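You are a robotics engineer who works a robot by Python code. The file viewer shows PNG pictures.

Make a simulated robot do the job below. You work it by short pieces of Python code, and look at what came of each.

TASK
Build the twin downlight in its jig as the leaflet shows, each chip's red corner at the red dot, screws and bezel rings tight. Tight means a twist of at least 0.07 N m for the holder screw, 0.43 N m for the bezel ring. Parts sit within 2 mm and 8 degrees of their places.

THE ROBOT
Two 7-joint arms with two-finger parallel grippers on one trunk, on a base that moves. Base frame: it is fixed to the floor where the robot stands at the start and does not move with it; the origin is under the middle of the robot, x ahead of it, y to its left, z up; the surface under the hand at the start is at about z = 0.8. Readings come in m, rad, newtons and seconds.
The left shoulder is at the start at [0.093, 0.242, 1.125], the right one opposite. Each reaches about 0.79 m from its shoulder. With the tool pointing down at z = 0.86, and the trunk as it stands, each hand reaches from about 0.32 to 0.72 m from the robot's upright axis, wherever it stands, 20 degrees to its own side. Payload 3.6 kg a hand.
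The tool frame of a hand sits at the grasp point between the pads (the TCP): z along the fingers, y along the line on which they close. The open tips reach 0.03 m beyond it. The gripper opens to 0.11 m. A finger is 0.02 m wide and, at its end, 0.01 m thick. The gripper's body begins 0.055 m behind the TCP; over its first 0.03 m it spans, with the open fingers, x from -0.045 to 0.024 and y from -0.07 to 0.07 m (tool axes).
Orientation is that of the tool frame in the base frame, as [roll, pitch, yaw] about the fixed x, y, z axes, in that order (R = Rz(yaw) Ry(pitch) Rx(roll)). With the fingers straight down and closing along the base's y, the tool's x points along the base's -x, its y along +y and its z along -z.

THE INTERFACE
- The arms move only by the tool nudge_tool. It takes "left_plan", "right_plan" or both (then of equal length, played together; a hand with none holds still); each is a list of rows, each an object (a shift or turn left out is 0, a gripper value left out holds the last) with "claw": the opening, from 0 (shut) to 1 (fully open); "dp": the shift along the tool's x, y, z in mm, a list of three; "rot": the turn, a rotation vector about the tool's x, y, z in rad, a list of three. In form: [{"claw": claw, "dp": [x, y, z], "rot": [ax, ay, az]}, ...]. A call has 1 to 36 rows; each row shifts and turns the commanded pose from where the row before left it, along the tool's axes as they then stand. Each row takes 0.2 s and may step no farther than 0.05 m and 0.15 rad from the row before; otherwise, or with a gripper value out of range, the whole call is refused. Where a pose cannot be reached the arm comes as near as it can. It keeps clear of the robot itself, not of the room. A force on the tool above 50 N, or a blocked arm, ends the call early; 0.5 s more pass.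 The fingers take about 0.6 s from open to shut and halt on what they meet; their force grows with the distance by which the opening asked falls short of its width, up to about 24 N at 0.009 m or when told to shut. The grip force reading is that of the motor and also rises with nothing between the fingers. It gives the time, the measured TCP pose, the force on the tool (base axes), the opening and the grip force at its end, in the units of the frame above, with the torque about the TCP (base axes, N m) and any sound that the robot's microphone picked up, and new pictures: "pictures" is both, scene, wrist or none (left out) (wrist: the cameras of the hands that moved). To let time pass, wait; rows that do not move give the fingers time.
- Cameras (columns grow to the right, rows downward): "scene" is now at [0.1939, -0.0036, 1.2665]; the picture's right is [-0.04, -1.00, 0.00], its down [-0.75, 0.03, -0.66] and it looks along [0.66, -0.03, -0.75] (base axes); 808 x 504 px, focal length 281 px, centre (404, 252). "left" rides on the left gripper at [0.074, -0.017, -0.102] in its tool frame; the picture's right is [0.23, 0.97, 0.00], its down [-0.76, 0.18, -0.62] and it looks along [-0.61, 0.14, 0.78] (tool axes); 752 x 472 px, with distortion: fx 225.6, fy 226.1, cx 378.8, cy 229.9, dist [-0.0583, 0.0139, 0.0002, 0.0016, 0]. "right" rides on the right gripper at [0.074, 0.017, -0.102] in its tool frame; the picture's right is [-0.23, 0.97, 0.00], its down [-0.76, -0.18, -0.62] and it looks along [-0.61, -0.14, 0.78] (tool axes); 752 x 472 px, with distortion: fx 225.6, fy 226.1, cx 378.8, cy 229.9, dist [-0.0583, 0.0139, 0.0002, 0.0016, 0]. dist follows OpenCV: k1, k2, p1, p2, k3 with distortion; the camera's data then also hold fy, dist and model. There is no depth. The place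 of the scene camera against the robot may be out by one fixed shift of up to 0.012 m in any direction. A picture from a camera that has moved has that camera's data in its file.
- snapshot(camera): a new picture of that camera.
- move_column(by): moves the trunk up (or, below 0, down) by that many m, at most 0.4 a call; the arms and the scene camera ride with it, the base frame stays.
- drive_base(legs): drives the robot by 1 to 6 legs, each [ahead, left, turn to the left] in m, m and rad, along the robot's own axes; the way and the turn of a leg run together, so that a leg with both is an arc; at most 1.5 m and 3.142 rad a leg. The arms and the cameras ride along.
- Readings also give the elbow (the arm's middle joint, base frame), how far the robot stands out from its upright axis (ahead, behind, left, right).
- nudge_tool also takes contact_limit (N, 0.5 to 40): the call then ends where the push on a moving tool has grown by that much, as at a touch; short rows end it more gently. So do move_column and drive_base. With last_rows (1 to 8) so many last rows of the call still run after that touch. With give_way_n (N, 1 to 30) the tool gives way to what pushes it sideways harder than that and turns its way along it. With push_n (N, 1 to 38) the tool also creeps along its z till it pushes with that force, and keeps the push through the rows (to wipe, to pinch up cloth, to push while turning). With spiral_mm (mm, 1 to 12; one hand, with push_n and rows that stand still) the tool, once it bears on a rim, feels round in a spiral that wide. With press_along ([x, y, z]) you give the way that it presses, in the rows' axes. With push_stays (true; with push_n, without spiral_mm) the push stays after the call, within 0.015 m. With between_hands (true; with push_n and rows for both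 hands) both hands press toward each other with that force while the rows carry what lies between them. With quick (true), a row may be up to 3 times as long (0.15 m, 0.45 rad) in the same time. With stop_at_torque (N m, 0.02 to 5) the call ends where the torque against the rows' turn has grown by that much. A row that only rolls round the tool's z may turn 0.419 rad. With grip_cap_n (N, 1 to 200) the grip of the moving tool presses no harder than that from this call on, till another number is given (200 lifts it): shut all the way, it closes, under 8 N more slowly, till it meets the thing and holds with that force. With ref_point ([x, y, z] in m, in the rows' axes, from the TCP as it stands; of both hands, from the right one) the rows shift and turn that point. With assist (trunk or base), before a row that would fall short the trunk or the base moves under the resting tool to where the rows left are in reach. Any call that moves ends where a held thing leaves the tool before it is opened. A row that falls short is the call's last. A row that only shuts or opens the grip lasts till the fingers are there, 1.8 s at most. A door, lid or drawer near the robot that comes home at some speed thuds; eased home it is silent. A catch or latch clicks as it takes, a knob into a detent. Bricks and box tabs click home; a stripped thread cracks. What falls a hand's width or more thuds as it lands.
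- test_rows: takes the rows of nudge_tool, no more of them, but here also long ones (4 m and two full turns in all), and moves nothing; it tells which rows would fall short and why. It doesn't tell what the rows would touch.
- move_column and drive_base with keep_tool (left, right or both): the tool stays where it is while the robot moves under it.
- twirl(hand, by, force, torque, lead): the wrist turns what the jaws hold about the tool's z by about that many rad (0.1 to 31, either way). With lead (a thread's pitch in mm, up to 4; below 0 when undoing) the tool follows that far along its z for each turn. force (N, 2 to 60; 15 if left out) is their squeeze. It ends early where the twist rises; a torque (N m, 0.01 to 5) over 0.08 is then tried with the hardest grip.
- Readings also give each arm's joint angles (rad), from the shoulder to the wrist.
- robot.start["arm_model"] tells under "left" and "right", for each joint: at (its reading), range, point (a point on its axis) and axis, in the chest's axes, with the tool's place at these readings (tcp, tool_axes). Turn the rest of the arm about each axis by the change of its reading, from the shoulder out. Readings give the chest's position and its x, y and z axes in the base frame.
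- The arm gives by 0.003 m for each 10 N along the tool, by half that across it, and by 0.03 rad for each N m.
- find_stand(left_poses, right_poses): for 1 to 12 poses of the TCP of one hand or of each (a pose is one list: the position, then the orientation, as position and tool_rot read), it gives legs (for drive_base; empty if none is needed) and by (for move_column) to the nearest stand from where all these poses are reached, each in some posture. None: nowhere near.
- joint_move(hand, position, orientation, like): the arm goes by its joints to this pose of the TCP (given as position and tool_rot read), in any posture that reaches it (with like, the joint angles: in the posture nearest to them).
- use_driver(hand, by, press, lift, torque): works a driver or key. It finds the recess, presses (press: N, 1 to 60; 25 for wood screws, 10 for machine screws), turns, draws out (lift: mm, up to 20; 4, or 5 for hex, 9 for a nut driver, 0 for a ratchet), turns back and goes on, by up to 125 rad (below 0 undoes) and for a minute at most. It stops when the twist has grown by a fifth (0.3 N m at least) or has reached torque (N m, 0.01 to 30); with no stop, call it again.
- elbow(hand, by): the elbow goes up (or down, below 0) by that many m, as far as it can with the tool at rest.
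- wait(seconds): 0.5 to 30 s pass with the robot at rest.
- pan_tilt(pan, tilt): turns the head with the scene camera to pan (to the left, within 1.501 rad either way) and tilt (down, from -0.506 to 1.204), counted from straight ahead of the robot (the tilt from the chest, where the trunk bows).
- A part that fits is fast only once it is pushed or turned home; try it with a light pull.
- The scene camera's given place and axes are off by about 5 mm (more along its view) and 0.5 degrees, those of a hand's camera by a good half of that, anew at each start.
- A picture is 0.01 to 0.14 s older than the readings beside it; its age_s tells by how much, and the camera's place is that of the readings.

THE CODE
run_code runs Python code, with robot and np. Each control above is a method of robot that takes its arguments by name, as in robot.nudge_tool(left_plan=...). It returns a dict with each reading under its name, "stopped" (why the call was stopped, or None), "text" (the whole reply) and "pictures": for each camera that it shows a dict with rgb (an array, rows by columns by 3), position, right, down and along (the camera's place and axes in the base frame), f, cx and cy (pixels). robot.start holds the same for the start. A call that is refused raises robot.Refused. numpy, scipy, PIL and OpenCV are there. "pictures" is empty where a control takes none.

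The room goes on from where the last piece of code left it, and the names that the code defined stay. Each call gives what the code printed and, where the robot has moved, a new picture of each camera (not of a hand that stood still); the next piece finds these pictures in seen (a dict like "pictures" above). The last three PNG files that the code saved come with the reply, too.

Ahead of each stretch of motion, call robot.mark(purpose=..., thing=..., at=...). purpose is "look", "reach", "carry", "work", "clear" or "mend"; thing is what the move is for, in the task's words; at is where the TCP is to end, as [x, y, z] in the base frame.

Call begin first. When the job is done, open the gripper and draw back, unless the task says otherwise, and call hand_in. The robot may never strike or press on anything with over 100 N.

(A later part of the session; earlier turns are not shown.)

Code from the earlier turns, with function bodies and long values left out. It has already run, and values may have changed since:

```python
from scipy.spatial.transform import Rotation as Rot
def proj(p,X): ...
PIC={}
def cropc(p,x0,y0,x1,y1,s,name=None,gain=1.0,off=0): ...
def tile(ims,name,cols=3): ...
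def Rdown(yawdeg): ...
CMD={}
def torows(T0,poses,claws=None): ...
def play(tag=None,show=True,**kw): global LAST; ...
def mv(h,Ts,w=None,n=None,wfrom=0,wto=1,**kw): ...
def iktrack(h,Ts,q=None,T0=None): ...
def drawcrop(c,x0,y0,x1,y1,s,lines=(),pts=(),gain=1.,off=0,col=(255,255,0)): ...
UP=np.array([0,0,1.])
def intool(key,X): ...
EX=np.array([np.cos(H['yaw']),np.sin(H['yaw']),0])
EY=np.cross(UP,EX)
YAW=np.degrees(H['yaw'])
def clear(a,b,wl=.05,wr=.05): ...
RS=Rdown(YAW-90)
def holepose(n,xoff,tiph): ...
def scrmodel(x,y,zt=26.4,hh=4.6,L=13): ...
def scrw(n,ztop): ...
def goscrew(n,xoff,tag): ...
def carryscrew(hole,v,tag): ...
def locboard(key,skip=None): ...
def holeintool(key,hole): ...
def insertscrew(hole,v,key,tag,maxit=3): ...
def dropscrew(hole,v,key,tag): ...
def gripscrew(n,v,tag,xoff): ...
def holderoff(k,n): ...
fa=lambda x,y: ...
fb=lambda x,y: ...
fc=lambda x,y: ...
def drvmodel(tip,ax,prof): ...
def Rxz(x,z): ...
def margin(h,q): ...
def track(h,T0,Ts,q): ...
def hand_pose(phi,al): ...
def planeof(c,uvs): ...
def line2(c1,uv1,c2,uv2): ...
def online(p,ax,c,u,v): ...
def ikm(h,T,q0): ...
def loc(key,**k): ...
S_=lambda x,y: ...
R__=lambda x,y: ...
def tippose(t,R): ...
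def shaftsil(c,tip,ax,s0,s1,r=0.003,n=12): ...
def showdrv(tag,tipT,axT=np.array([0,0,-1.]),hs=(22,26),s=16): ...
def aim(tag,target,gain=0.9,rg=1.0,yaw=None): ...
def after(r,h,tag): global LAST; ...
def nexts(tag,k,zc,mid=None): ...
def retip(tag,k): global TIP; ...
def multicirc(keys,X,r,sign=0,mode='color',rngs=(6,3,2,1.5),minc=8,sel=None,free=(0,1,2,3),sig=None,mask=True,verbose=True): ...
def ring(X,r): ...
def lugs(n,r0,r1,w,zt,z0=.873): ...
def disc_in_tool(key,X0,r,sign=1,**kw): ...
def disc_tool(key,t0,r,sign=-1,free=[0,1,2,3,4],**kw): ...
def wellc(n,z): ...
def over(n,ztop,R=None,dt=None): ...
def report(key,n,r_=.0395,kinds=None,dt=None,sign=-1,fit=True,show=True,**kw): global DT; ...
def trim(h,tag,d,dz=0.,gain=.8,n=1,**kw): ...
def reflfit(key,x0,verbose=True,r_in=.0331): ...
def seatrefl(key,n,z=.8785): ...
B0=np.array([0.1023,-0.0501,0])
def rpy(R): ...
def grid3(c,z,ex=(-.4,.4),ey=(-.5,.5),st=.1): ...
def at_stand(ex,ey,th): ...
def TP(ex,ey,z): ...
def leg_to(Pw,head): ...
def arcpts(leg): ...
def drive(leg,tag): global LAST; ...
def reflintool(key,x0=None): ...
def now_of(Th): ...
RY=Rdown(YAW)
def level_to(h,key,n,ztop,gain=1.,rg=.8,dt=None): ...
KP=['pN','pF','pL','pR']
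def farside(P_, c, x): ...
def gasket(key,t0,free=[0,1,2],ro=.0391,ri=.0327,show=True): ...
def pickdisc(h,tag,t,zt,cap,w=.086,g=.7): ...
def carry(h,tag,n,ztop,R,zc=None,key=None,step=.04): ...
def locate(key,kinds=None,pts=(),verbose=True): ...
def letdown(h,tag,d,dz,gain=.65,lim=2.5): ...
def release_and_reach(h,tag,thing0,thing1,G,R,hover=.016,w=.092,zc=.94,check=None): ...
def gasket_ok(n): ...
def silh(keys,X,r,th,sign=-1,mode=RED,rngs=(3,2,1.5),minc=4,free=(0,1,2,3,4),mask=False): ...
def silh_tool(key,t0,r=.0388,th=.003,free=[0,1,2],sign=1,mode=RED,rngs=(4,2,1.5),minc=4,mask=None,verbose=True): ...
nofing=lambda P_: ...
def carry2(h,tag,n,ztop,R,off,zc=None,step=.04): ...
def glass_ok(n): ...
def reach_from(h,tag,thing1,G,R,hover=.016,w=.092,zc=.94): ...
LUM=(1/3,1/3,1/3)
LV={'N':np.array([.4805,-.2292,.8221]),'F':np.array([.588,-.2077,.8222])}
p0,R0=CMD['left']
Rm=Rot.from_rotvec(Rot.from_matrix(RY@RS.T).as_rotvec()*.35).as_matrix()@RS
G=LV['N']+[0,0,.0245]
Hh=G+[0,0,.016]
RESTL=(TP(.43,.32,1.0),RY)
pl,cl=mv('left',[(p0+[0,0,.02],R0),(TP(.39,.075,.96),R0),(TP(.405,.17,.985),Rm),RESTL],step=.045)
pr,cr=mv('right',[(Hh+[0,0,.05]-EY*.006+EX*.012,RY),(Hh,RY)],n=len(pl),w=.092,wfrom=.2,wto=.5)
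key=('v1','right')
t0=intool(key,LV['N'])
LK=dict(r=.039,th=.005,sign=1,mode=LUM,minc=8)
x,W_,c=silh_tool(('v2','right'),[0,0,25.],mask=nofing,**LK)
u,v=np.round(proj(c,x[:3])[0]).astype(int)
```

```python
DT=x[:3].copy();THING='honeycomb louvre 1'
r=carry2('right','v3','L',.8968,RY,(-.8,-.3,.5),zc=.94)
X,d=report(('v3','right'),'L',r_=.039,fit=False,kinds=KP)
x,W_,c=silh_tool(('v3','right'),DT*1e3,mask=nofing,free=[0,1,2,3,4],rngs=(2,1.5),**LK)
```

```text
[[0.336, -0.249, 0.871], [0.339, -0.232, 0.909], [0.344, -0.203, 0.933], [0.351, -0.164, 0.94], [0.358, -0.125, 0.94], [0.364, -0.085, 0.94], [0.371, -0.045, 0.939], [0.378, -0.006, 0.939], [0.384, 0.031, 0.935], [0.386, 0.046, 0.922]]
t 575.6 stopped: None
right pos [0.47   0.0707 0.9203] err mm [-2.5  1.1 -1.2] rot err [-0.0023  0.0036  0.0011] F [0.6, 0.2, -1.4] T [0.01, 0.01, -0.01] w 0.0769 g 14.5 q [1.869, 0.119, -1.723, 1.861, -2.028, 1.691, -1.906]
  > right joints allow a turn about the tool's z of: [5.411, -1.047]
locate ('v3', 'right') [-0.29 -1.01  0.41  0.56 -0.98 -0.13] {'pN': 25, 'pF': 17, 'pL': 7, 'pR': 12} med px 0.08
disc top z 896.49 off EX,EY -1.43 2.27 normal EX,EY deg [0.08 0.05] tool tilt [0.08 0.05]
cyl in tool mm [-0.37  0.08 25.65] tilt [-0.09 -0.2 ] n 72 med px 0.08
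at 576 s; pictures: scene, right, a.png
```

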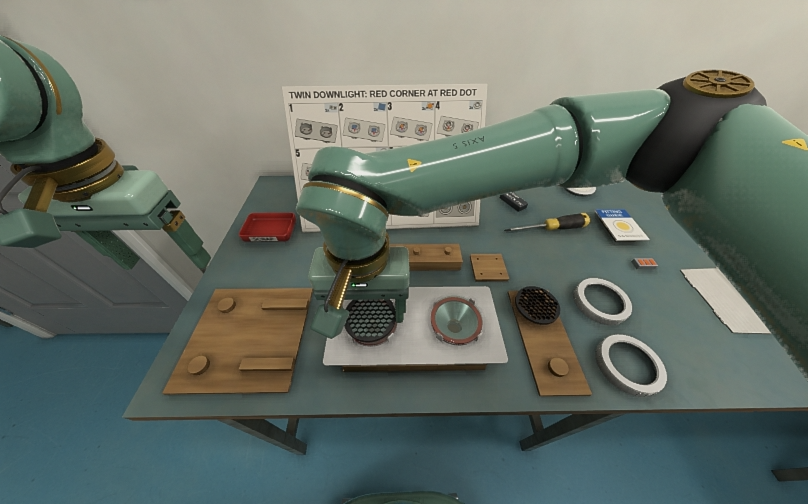

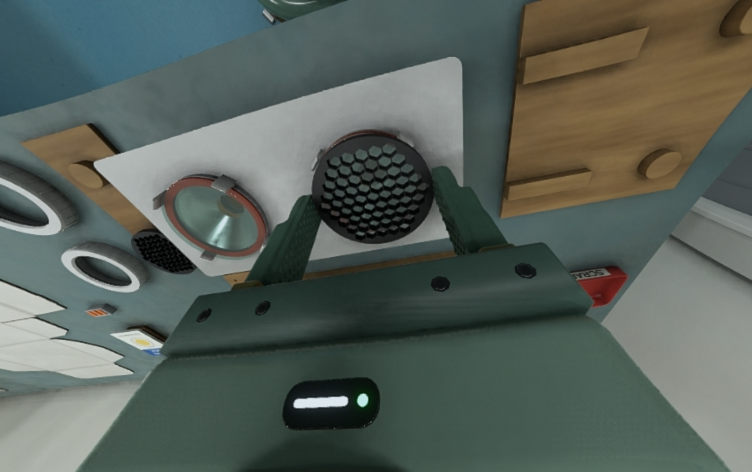

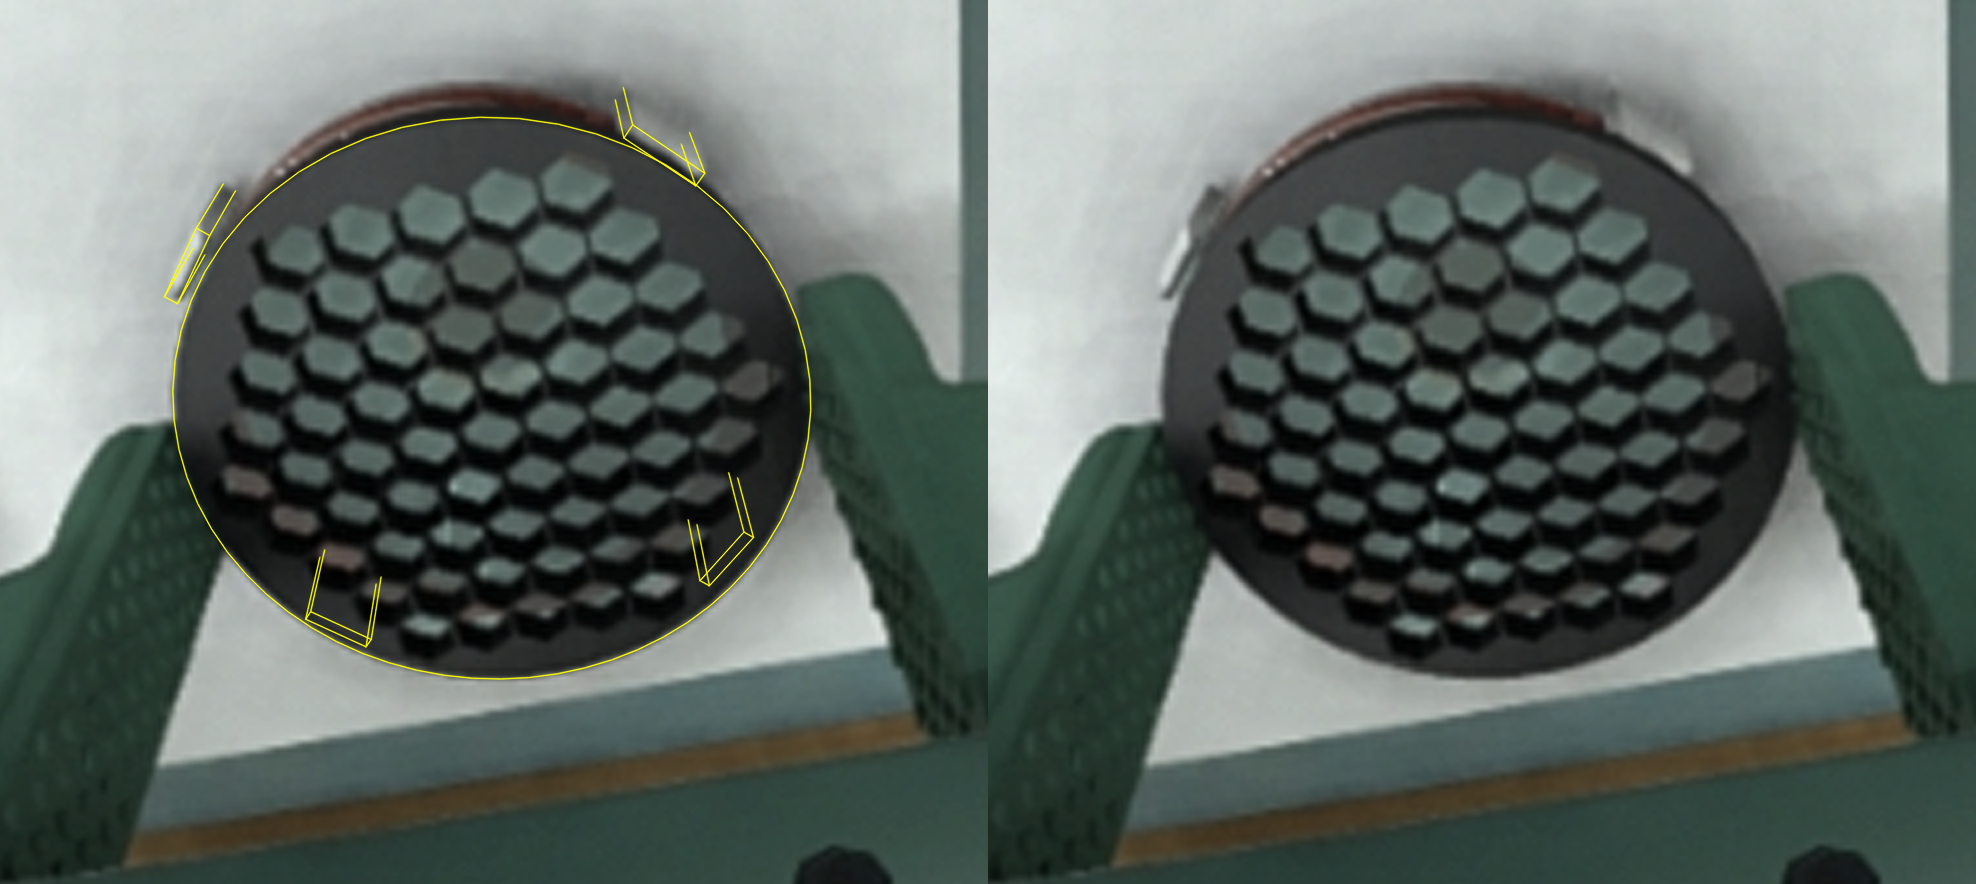

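```python
DT=(DT+x[:3])/2
X,d=report(('v3','right'),'L',r_=.039,fit=False,kinds=KP,show=False)
r=trim('right','v4',d,dz=-.0012,gain=.85)
X,d=report(('v4','right'),'L',r_=.039,fit=False,kinds=KP)
if np.linalg.norm(d)<.0009:
    r=letdown('right','v5',d,X[2]-.8878)
    X,d=report(('v5','right'),'L',r_=.039,fit=False,kinds=KP)
    x,W_,c=silh_tool(('v5','right'),DT*1e3,mask=nofing,free=[0,1,2,3,4],rngs=(2,1.5),**LK)
```

```text
locate ('v3', 'right') [-0.29 -1.02  0.41  0.56 -0.98 -0.13] {'pN': 25, 'pF': 17, 'pL': 7, 'pR': 12} med px 0.08
disc top z 896.27 off EX,EY -1.31 2.21 normal EX,EY deg [0.08 0.05] tool tilt [0.08 0.05]
t 576.1 stopped: None
right pos [0.472  0.0692 0.9207] err mm [-2.   1.2  0.4] rot err [-0.0023  0.0036  0.0011] F [0.4, -0.2, 0.1] T [0.01, 0.03, 0.02] w 0.0769 g 13.8 q [1.869, 0.126, -1.726, 1.861, -2.028, 1.689, -1.911]
  > right joints allow a turn about the tool's z of: [5.411, -1.047]
locate ('v4', 'right') [-0.89 -0.78  0.09  0.88 -1.37 -0.65] {'pN': 25, 'pF': 17, 'pL': 8, 'pR': 12} med px 0.07
disc top z 895.14 off EX,EY 0.35 0.33 normal EX,EY deg [0.13 0.05] tool tilt [0.13 0.05]
t 577.6 stopped: stopped in row 4 (right hand): the force on the tool changed by as much as was asked; the commanded pose now lies on the row's line, as far along as the tool got
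right pos [0.4714 0.0688 0.9145] err mm [-2.4  1.1  1.5] rot err [-0.0023  0.0036  0.0011] F [-1.6, 1.0, 0.4] T [0.03, 0.02, -0.02] w 0.0769 g 13.7 q [1.861, 0.126, -1.733, 1.859, -2.033, 1.681, -1.908]
  > right joints allow a turn about the tool's z of: [5.411, -1.047]
  > stopped in row 4 (right hand): the force on the tool changed by as much as was asked; the commanded pose now lies on the row's line, as far along as the tool got
!! CMD resynced
locate ('v5', 'right') [ 0.38 -1.4   0.23  0.62 -1.05  0.91] {'pN': 25, 'pF': 17, 'pL': 7, 'pR': 12} med px 0.08
disc top z 890.04 off EX,EY 0.69 -0.38 normal EX,EY deg [0.16 0.05] tool tilt [0.16 0.05]
cyl in tool mm [-0.25  0.08 25.62] tilt [-0.08 -0.99] n 70 med px 0.07
at 578 s; pictures: scene, right, a.png
```

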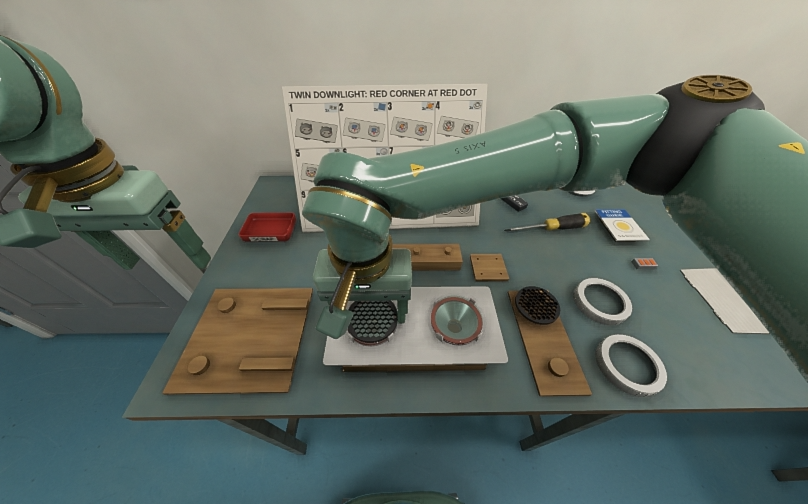

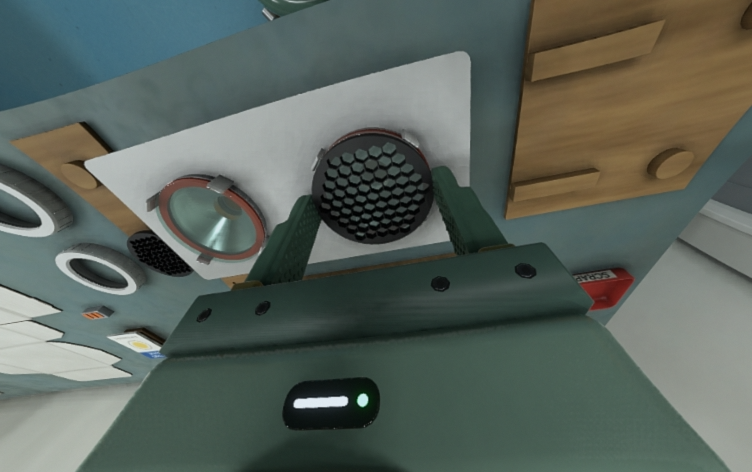

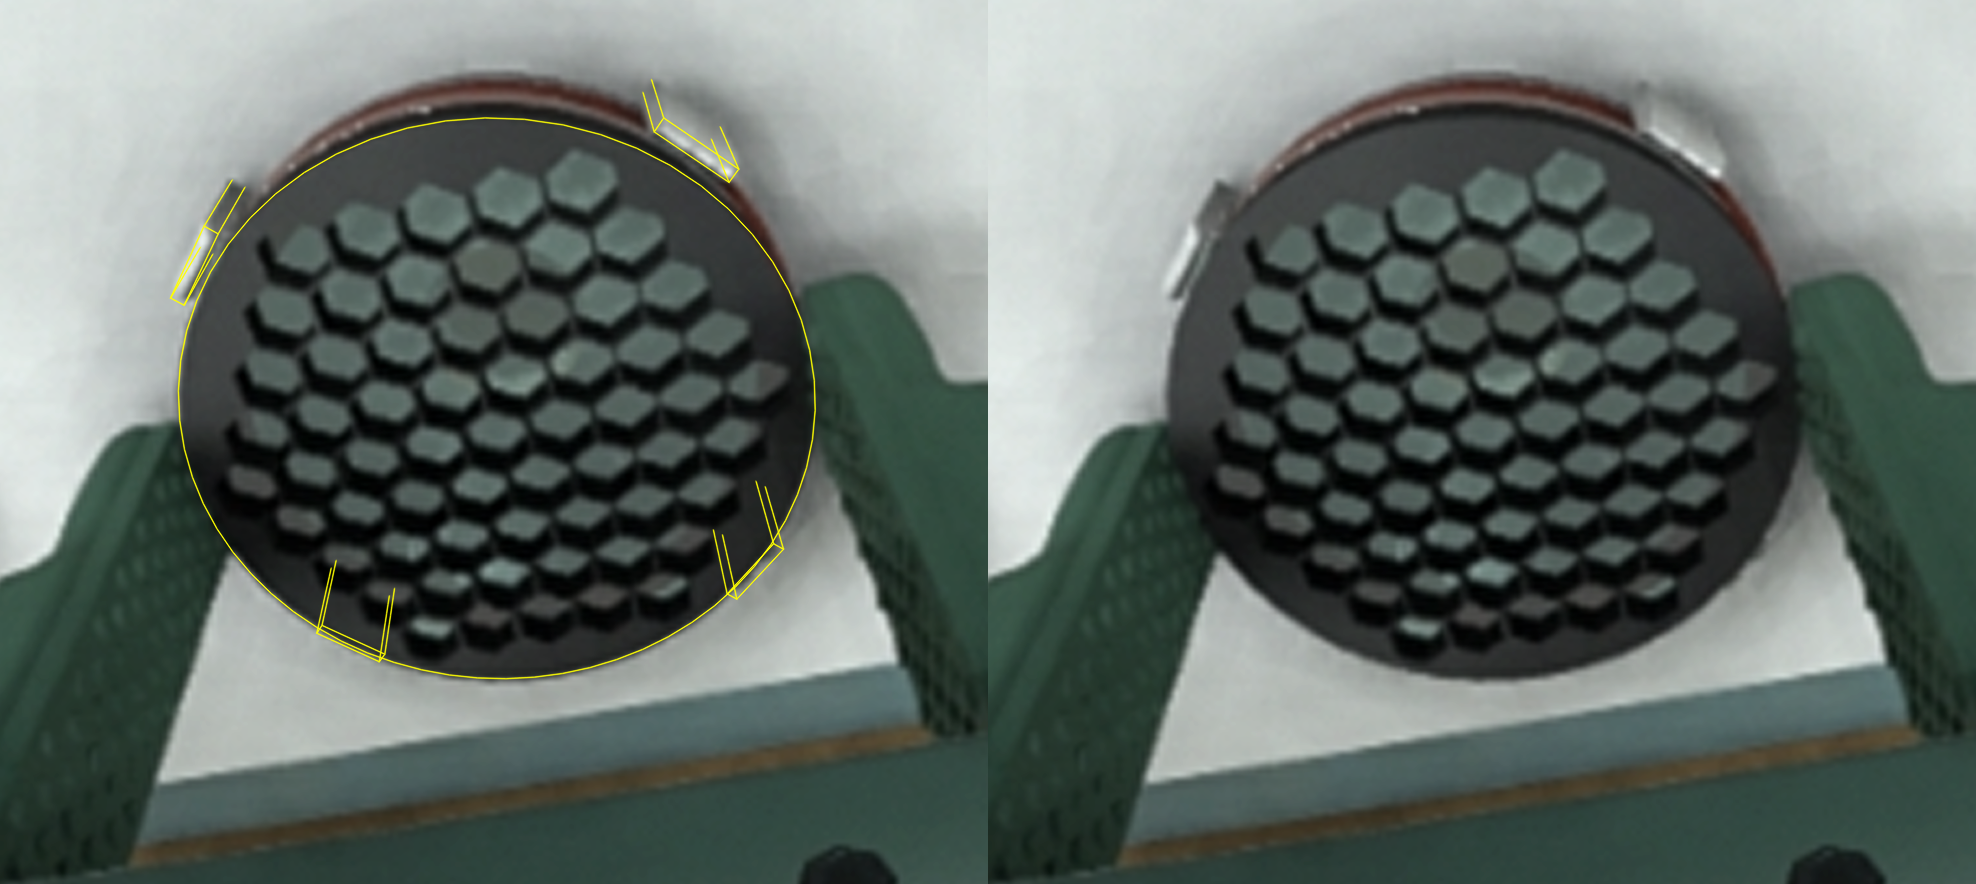

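```python
p0,R0=CMD['right'];q1=p0-d*.7
r=play('v6',right=([(q1-[0,0,.0005],R0),(q1-[0,0,.0022],R0)],None),contact_limit=4)
X,d=report(('v6','right'),'L',r_=.039,fit=False,kinds=KP)
x,W_,c=silh_tool(('v6','right'),DT*1e3,mask=nofing,free=[0,1,2,3,4],rngs=(2,1.5),**LK)
```

```text
t 578.3 stopped: None
right pos [0.4716 0.07   0.9132] err mm [0.7 1.  0.9] rot err [-0.002   0.0017  0.0011] F [0.4, 2.6, 1.4] T [0.04, 0.02, 0.0] w 0.0769 g 13.7 q [1.859, 0.127, -1.737, 1.866, -2.039, 1.677, -1.902]
  > right joints allow a turn about the tool's z of: [5.411, -1.047]
locate ('v6', 'right') [-0.8  -1.91  1.25  1.73 -0.54  0.96] {'pN': 25, 'pF': 17, 'pL': 7, 'pR': 12} med px 0.08
disc top z 889.18 off EX,EY 0.28 -0.8 normal EX,EY deg [ 0.03 -0.01] tool tilt [ 0.03 -0.01]
cyl in tool mm [-0.33  0.01 25.59] tilt [-0.33 -0.62] n 63 med px 0.06
at 578 s; pictures: scene, a.png
```

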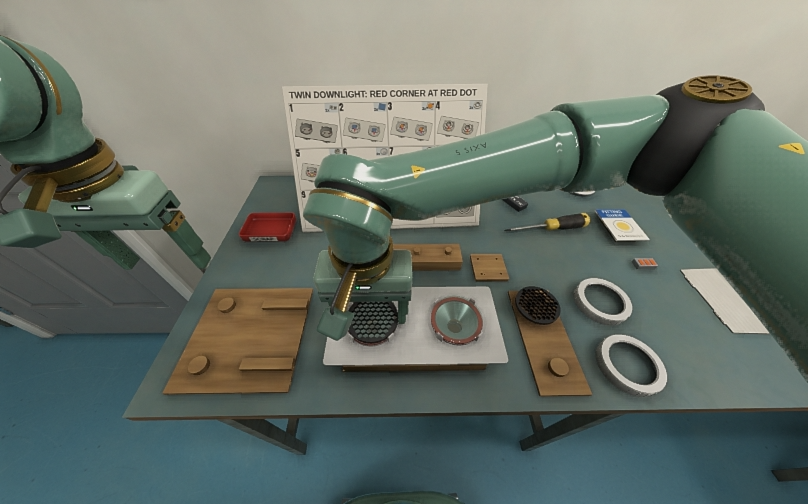

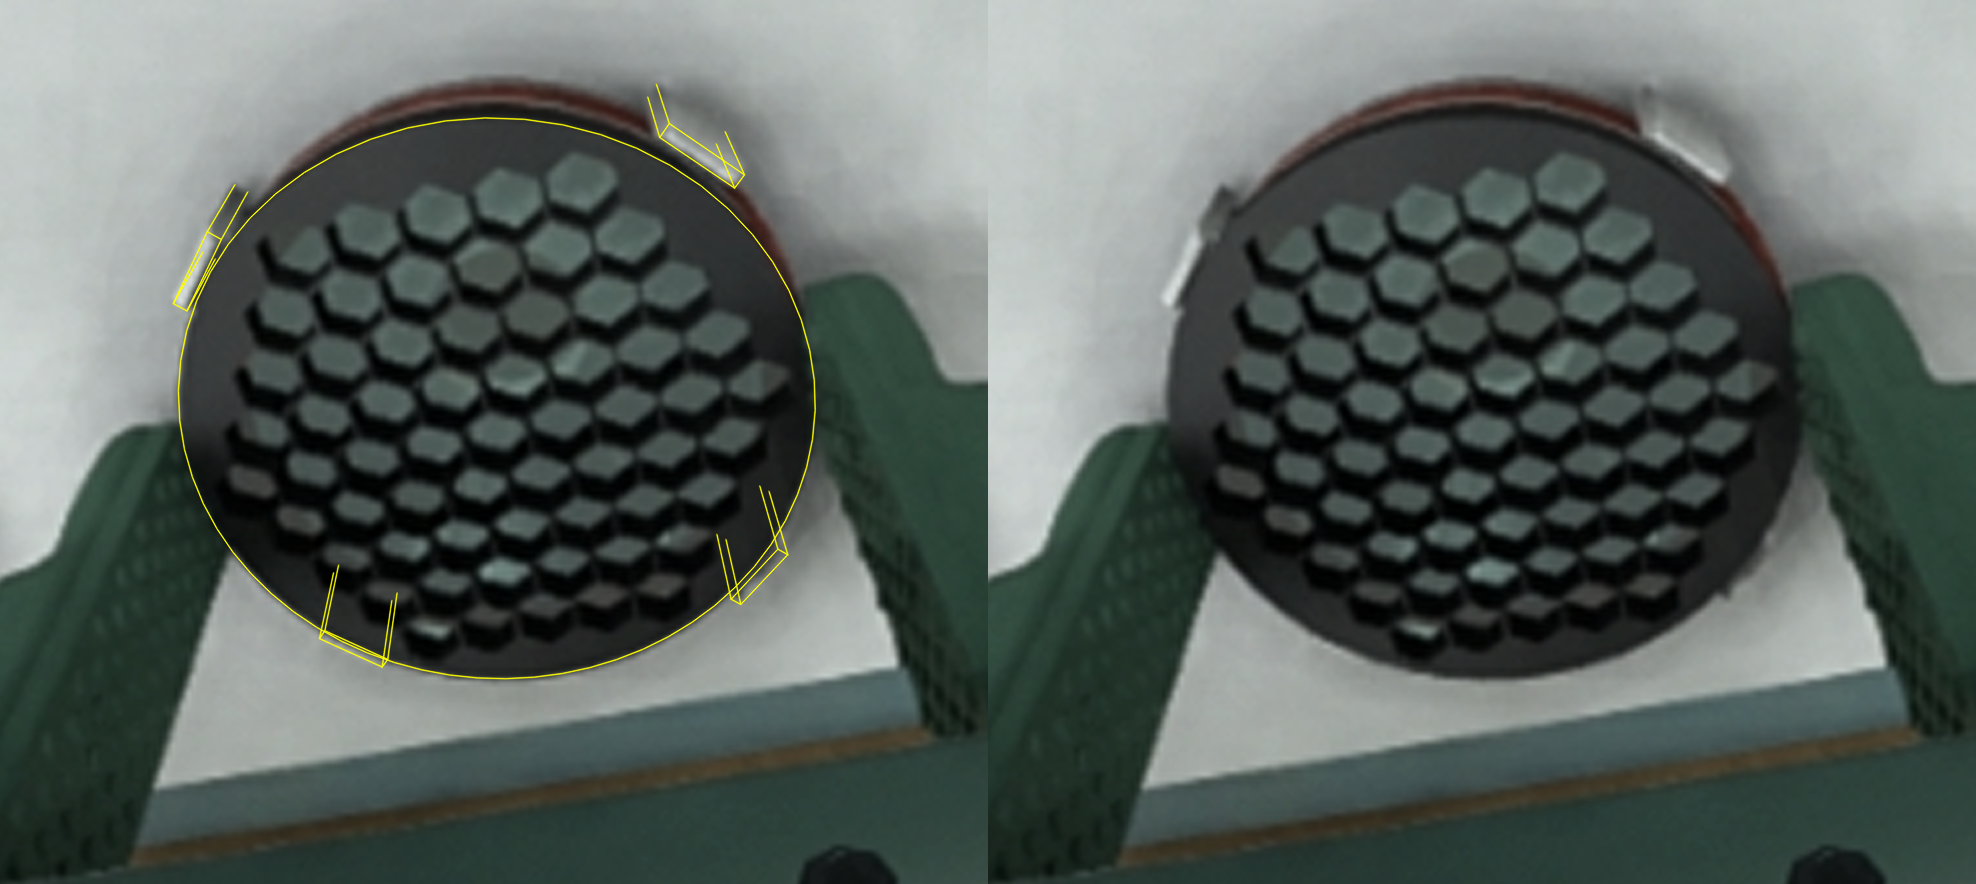

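```python
def louvre_ok(n):
    def f(key):
        p,R=locate(key,kinds=KP);x,W_,c=silh_tool(key,intool(key,wellc(n,.8883)),free=[0,1,2,3,4],rngs=(2.5,2,1.5),**LK)
        X=p+R@x[:3];d=X-wellc(n,0);nz=-R@Rot.from_rotvec(x[3:6]).as_matrix()[:,2]
        print('seated: off',np.round(d@np.c_[EX,EY,UP]*1e3,2),'tilt',np.round(np.degrees([nz@EX,nz@EY]),2))
        u,v=np.round(proj(c,x[:3])[0]).astype(int)
        tile([drawcrop(c,u-95,v-85,u+95,v+85,5.2,lines=[W_],gain=1.3),cropc(c,u-95,v-85,u+95,v+85,5.2,gain=1.3)],'b.png',2)
        return X[2]<.8896 and np.hypot(nz@EX,nz@EY)<.025
    return f
G=LV['F']+[0,0,.025]
r=release_and_reach('right','v7','honeycomb louvre 1','honeycomb louvre 2',G,RY,zc=.944,check=louvre_ok('L'))
key=('v7','right')
if key in PIC:
    t0=intool(key,LV['F']);print(t0)
    x,W_,c=silh_tool(key,t0,rngs=(6,4,2,1.5),**LK);silh_tool(key,x[:3]*1e3,free=[0,1,2,3,4],**LK)
    u,v=np.round(proj(c,x[:3])[0]).astype(int)
    tile([drawcrop(c,u-95,v-85,u+95,v+85,5.2,lines=[W_],gain=1.4),cropc(c,u-95,v-85,u+95,v+85,5.2,gain=1.4)],'a.png',2)
```

```text
locate ('v7o', 'right') [-0.58 -1.84  0.33 -0.12 -0.65  1.06] {'pN': 25, 'pF': 18, 'pL': 7, 'pR': 12} med px 0.06
cyl in tool mm [-0.95  0.3  24.72] tilt [-0.11  0.07] n 80 med px 0.08
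seated: off [  0.35  -0.77 888.97] tilt [ 0.17 -0.04]
[[0.385, 0.042, 0.935], [0.393, 0.004, 0.944], [0.401, -0.035, 0.944], [0.41, -0.076, 0.943], [0.418, -0.117, 0.942], [0.426, -0.155, 0.94], [0.434, -0.19, 0.938], [0.44, -0.22, 0.917], [0.444, -0.242, 0.882], [0.446, -0.249, 0.863]]
t 581.8 stopped: None
right pos [ 0.5905 -0.2096  0.8644] err mm [ 2.5 -1.9  1.2] rot err [0.0025 0.0056 0.0031] F [-0.2, -0.2, 0.4] T [-0.03, 0.0, 0.06] w 0.0916 g 0.1 q [1.894, 0.997, -1.976, 2.054, -2.093, 1.513, -2.506]
  > right joints allow a turn about the tool's z of: [6.109, -0.524]
[ 2.0809  0.9257 42.2004]
cyl in tool mm [ 2.15  0.76 42.77] tilt [0. 0.] n 83 med px 0.08
cyl in tool mm [ 2.11  0.82 42.91] tilt [ 0.45 -0.15] n 83 med px 0.07
at 582 s; pictures: scene, right, b.png, a.png
```

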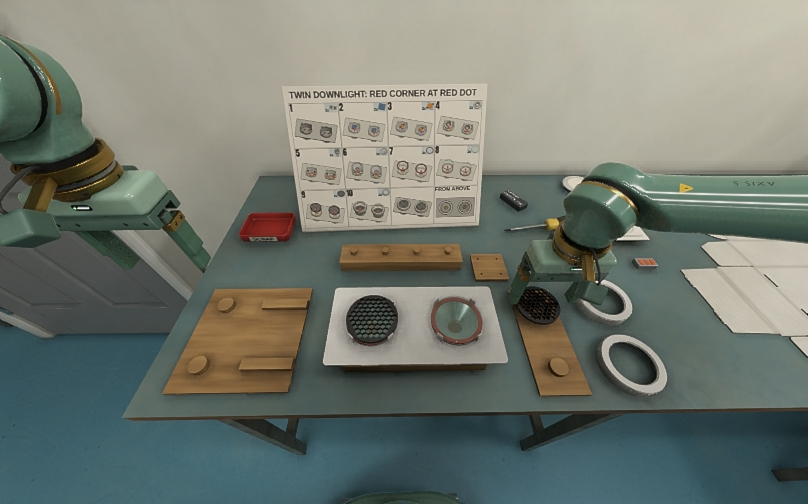

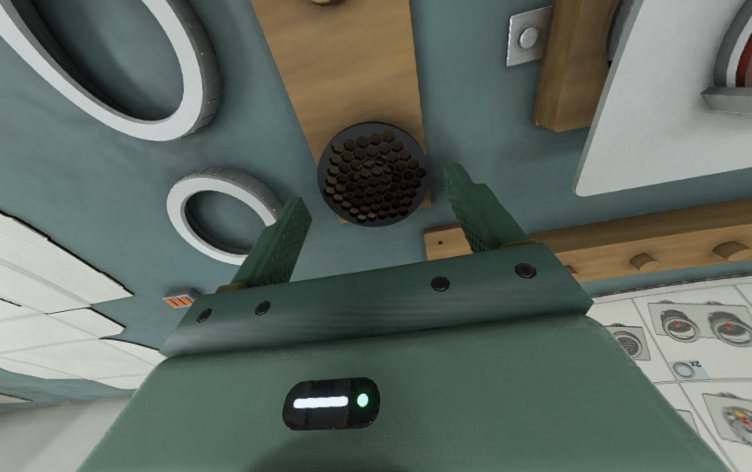

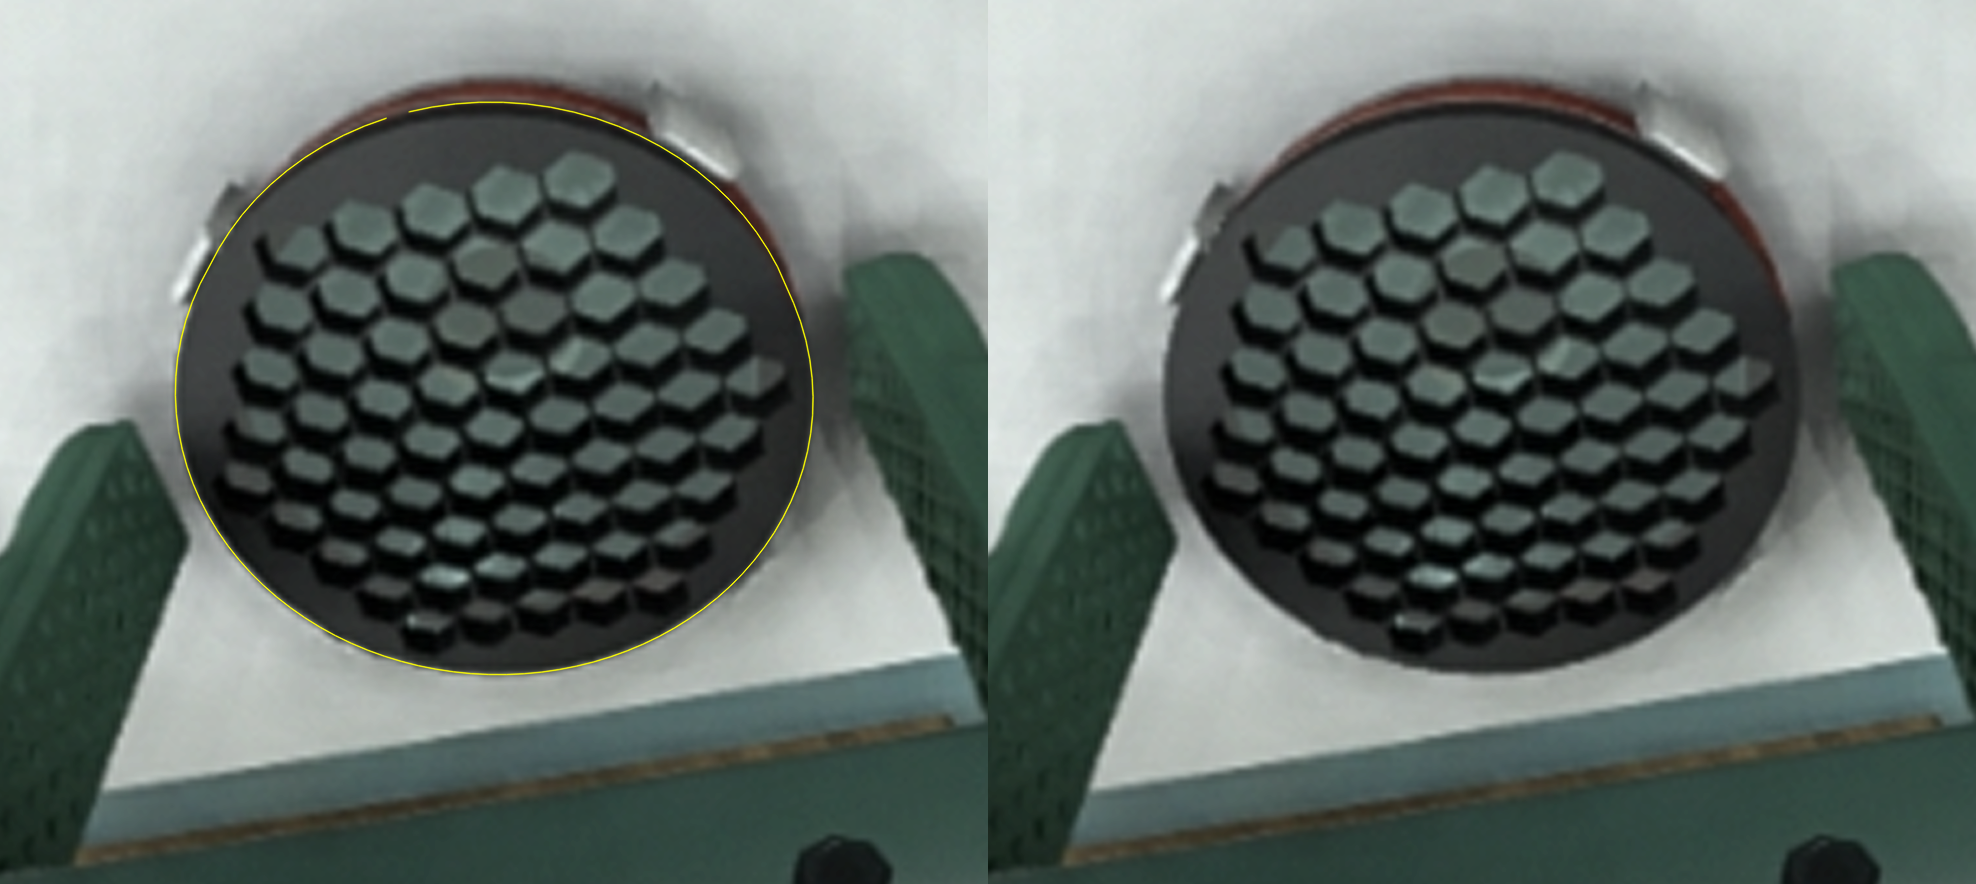

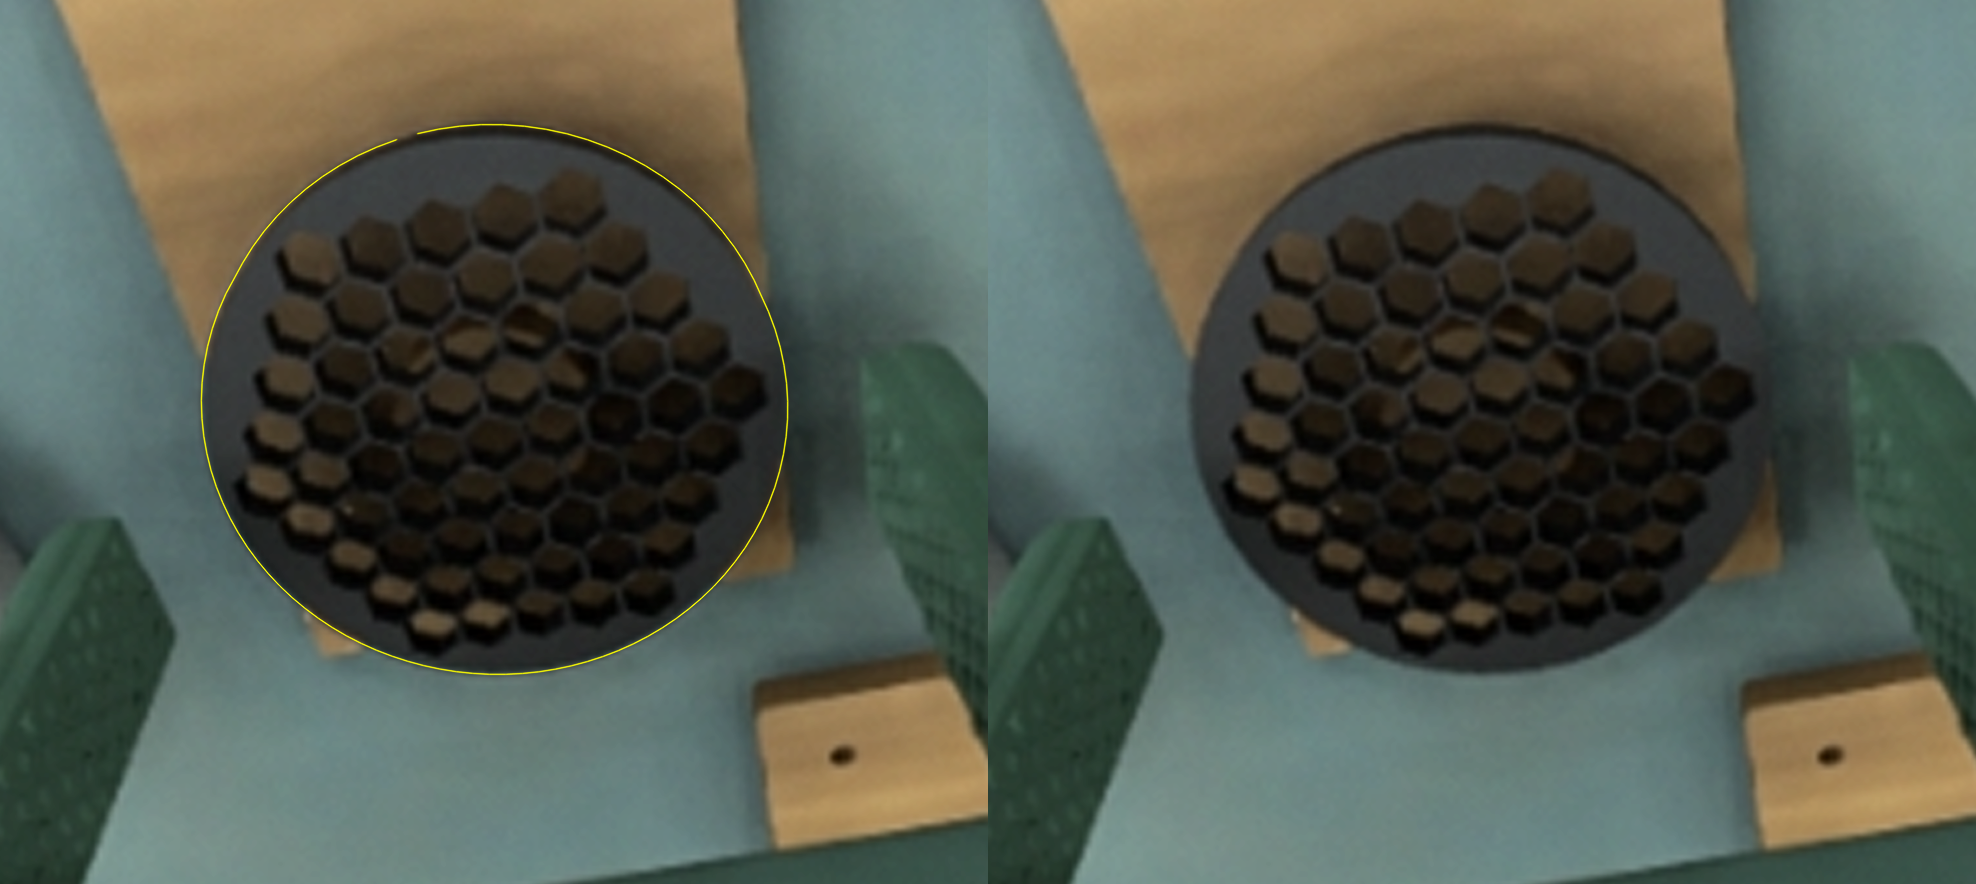

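```python
r=pickdisc('right','v8',np.array([2.13,.8,42.7]),25.0,14)
x,W_,c=silh_tool(('v8','right'),[0,0,25.],mask=nofing,**LK)
x2,_,_=silh_tool(('v8','right'),x[:3]*1e3,mask=nofing,free=[0,1,2,3,4],**LK)
if 23.5<x[2]*1e3<27 and np.hypot(*x2[3:5])<.02 and np.hypot(*x[:2])<.003:
    DT=x[:3]+np.array([-.12,-.06,.2])*1e-3;THING='honeycomb louvre 2'
    r=carry2('right','v9','R',.8968,RY,(-.5,.8,.3),zc=.94)
    X,d=report(('v9','right'),'R',r_=.039,fit=False,kinds=KP)
    x,W_,c=silh_tool(('v9','right'),DT*1e3,mask=nofing,free=[0,1,2,3,4],rngs=(2,1.5),**LK)
```

```text
t 583.4 stopped: None
right pos [ 0.5876 -0.2068  0.8475] err mm [1.2 0.6 2. ] rot err [0.0025 0.0056 0.0031] F [0.2, 0.9, 1.6] T [-0.01, -0.01, 0.03] w 0.0768 g 13.4 q [1.85, 0.984, -1.983, 2.042, -2.115, 1.477, -2.482]
  > right joints allow a turn about the tool's z of: [5.934, -0.524]
cyl in tool mm [ 0.91  0.15 25.23] tilt [0. 0.] n 73 med px 0.09
cyl in tool mm [ 0.86  0.16 25.47] tilt [ 0.37 -0.3 ] n 73 med px 0.05
[[0.444, -0.248, 0.87], [0.439, -0.233, 0.908], [0.43, -0.206, 0.931], [0.417, -0.17, 0.94], [0.404, -0.133, 0.939], [0.392, -0.097, 0.935], [0.387, -0.084, 0.922]]
t 585.3 stopped: None
right pos [ 0.4996 -0.0568  0.9269] err mm [1.3 0.4 5. ] rot err [0.0014 0.0064 0.0031] F [0.5, -0.9, -0.2] T [0.01, 0.0, 0.02] w 0.0768 g 14.1 q [1.925, 0.552, -1.777, 2.175, -2.033, 1.669, -2.021]
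  > right joints allow a turn about the tool's z of: [5.585, -1.047]
locate ('v9', 'right') [-0.37 -0.71  0.12 -1.77 -1.39 -0.16] {'pN': 20, 'pF': 17, 'pL': 11, 'pR': 7} med px 0.06
disc top z 901.95 off EX,EY 1.63 -0.52 normal EX,EY deg [0.23 0.02] tool tilt [0.23 0.02]
cyl in tool mm [ 0.74 -0.04 25.81] tilt [ 0.34 -0.56] n 77 med px 0.05
at 585 s; pictures: scene, right, a.png
```

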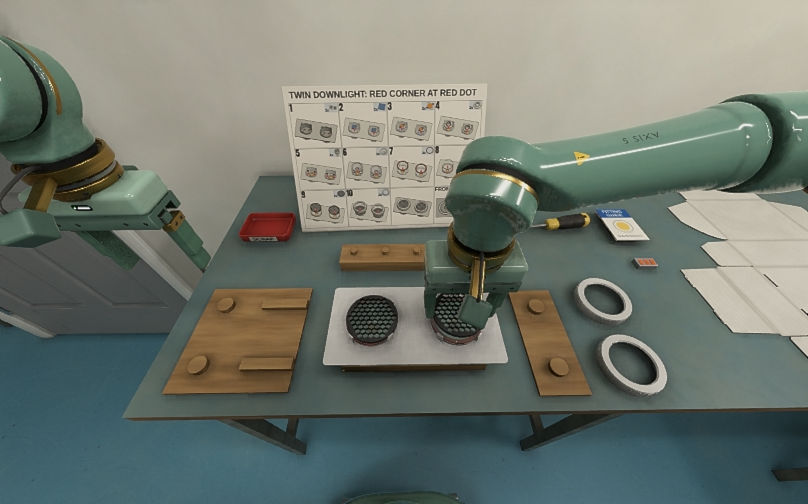

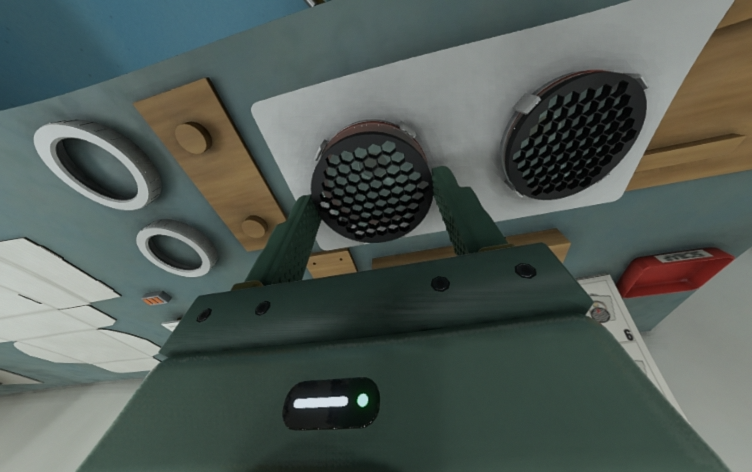

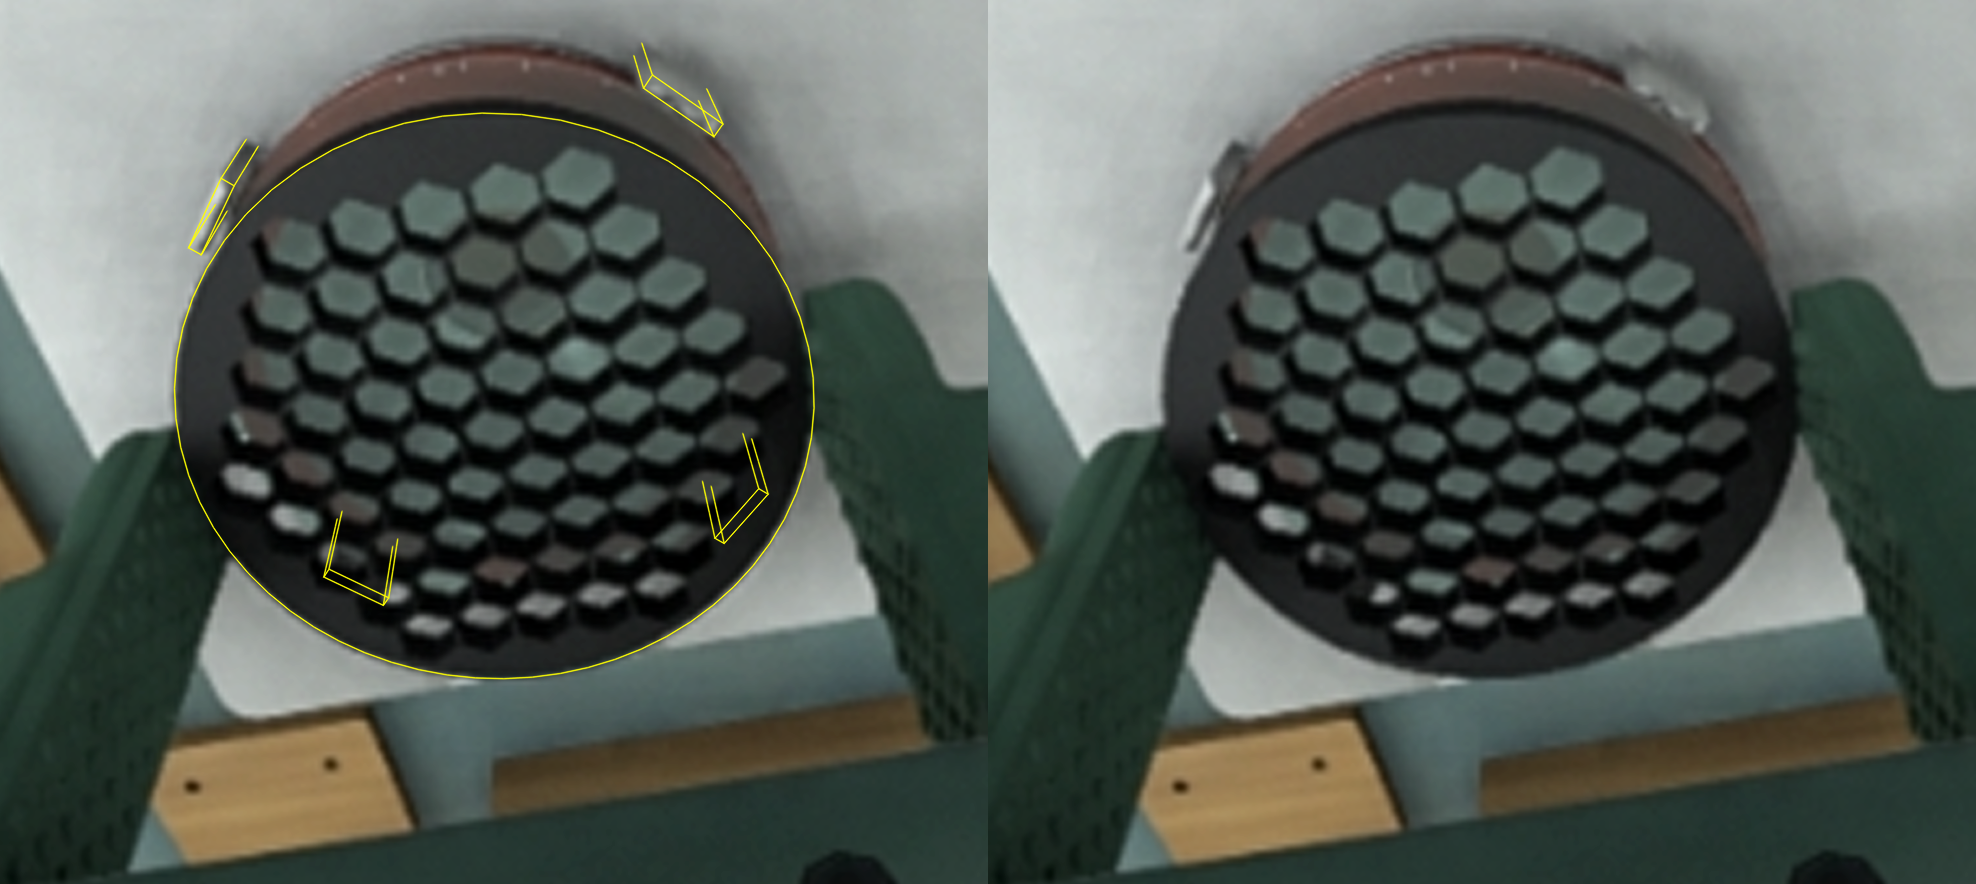

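```python
r=trim('right','v10',d,dz=-.0042,gain=.6,n=2)
X,d=report(('v10','right'),'R',r_=.039,fit=False,kinds=KP)
if np.linalg.norm(d)<.0009:
    r=letdown('right','v11',d,X[2]-.8885,lim=3.5)
    X,d=report(('v11','right'),'R',r_=.039,fit=False,kinds=KP)
    x,W_,c=silh_tool(('v11','right'),DT*1e3,mask=nofing,free=[0,1,2,3,4],rngs=(2,1.5),**LK)
```

```text
t 585.9 stopped: None
right pos [ 0.4989 -0.056   0.9206] err mm [1.7 1.1 2.9] rot err [0.0014 0.0064 0.0031] F [0.6, -0.2, 0.2] T [0.01, 0.04, 0.01] w 0.0768 g 13.7 q [1.911, 0.548, -1.787, 2.176, -2.047, 1.658, -2.009]
  > right joints allow a turn about the tool's z of: [5.585, -1.047]
locate ('v10', 'right') [-0.95 -0.59  1.51 -1.37 -2.48  0.21] {'pN': 20, 'pF': 20, 'pL': 11, 'pR': 7} med px 0.06
disc top z 896.29 off EX,EY 1.0 0.3 normal EX,EY deg [ 0.17 -0.05] tool tilt [ 0.17 -0.05]
at 586 s; pictures: scene, right, a.png
```

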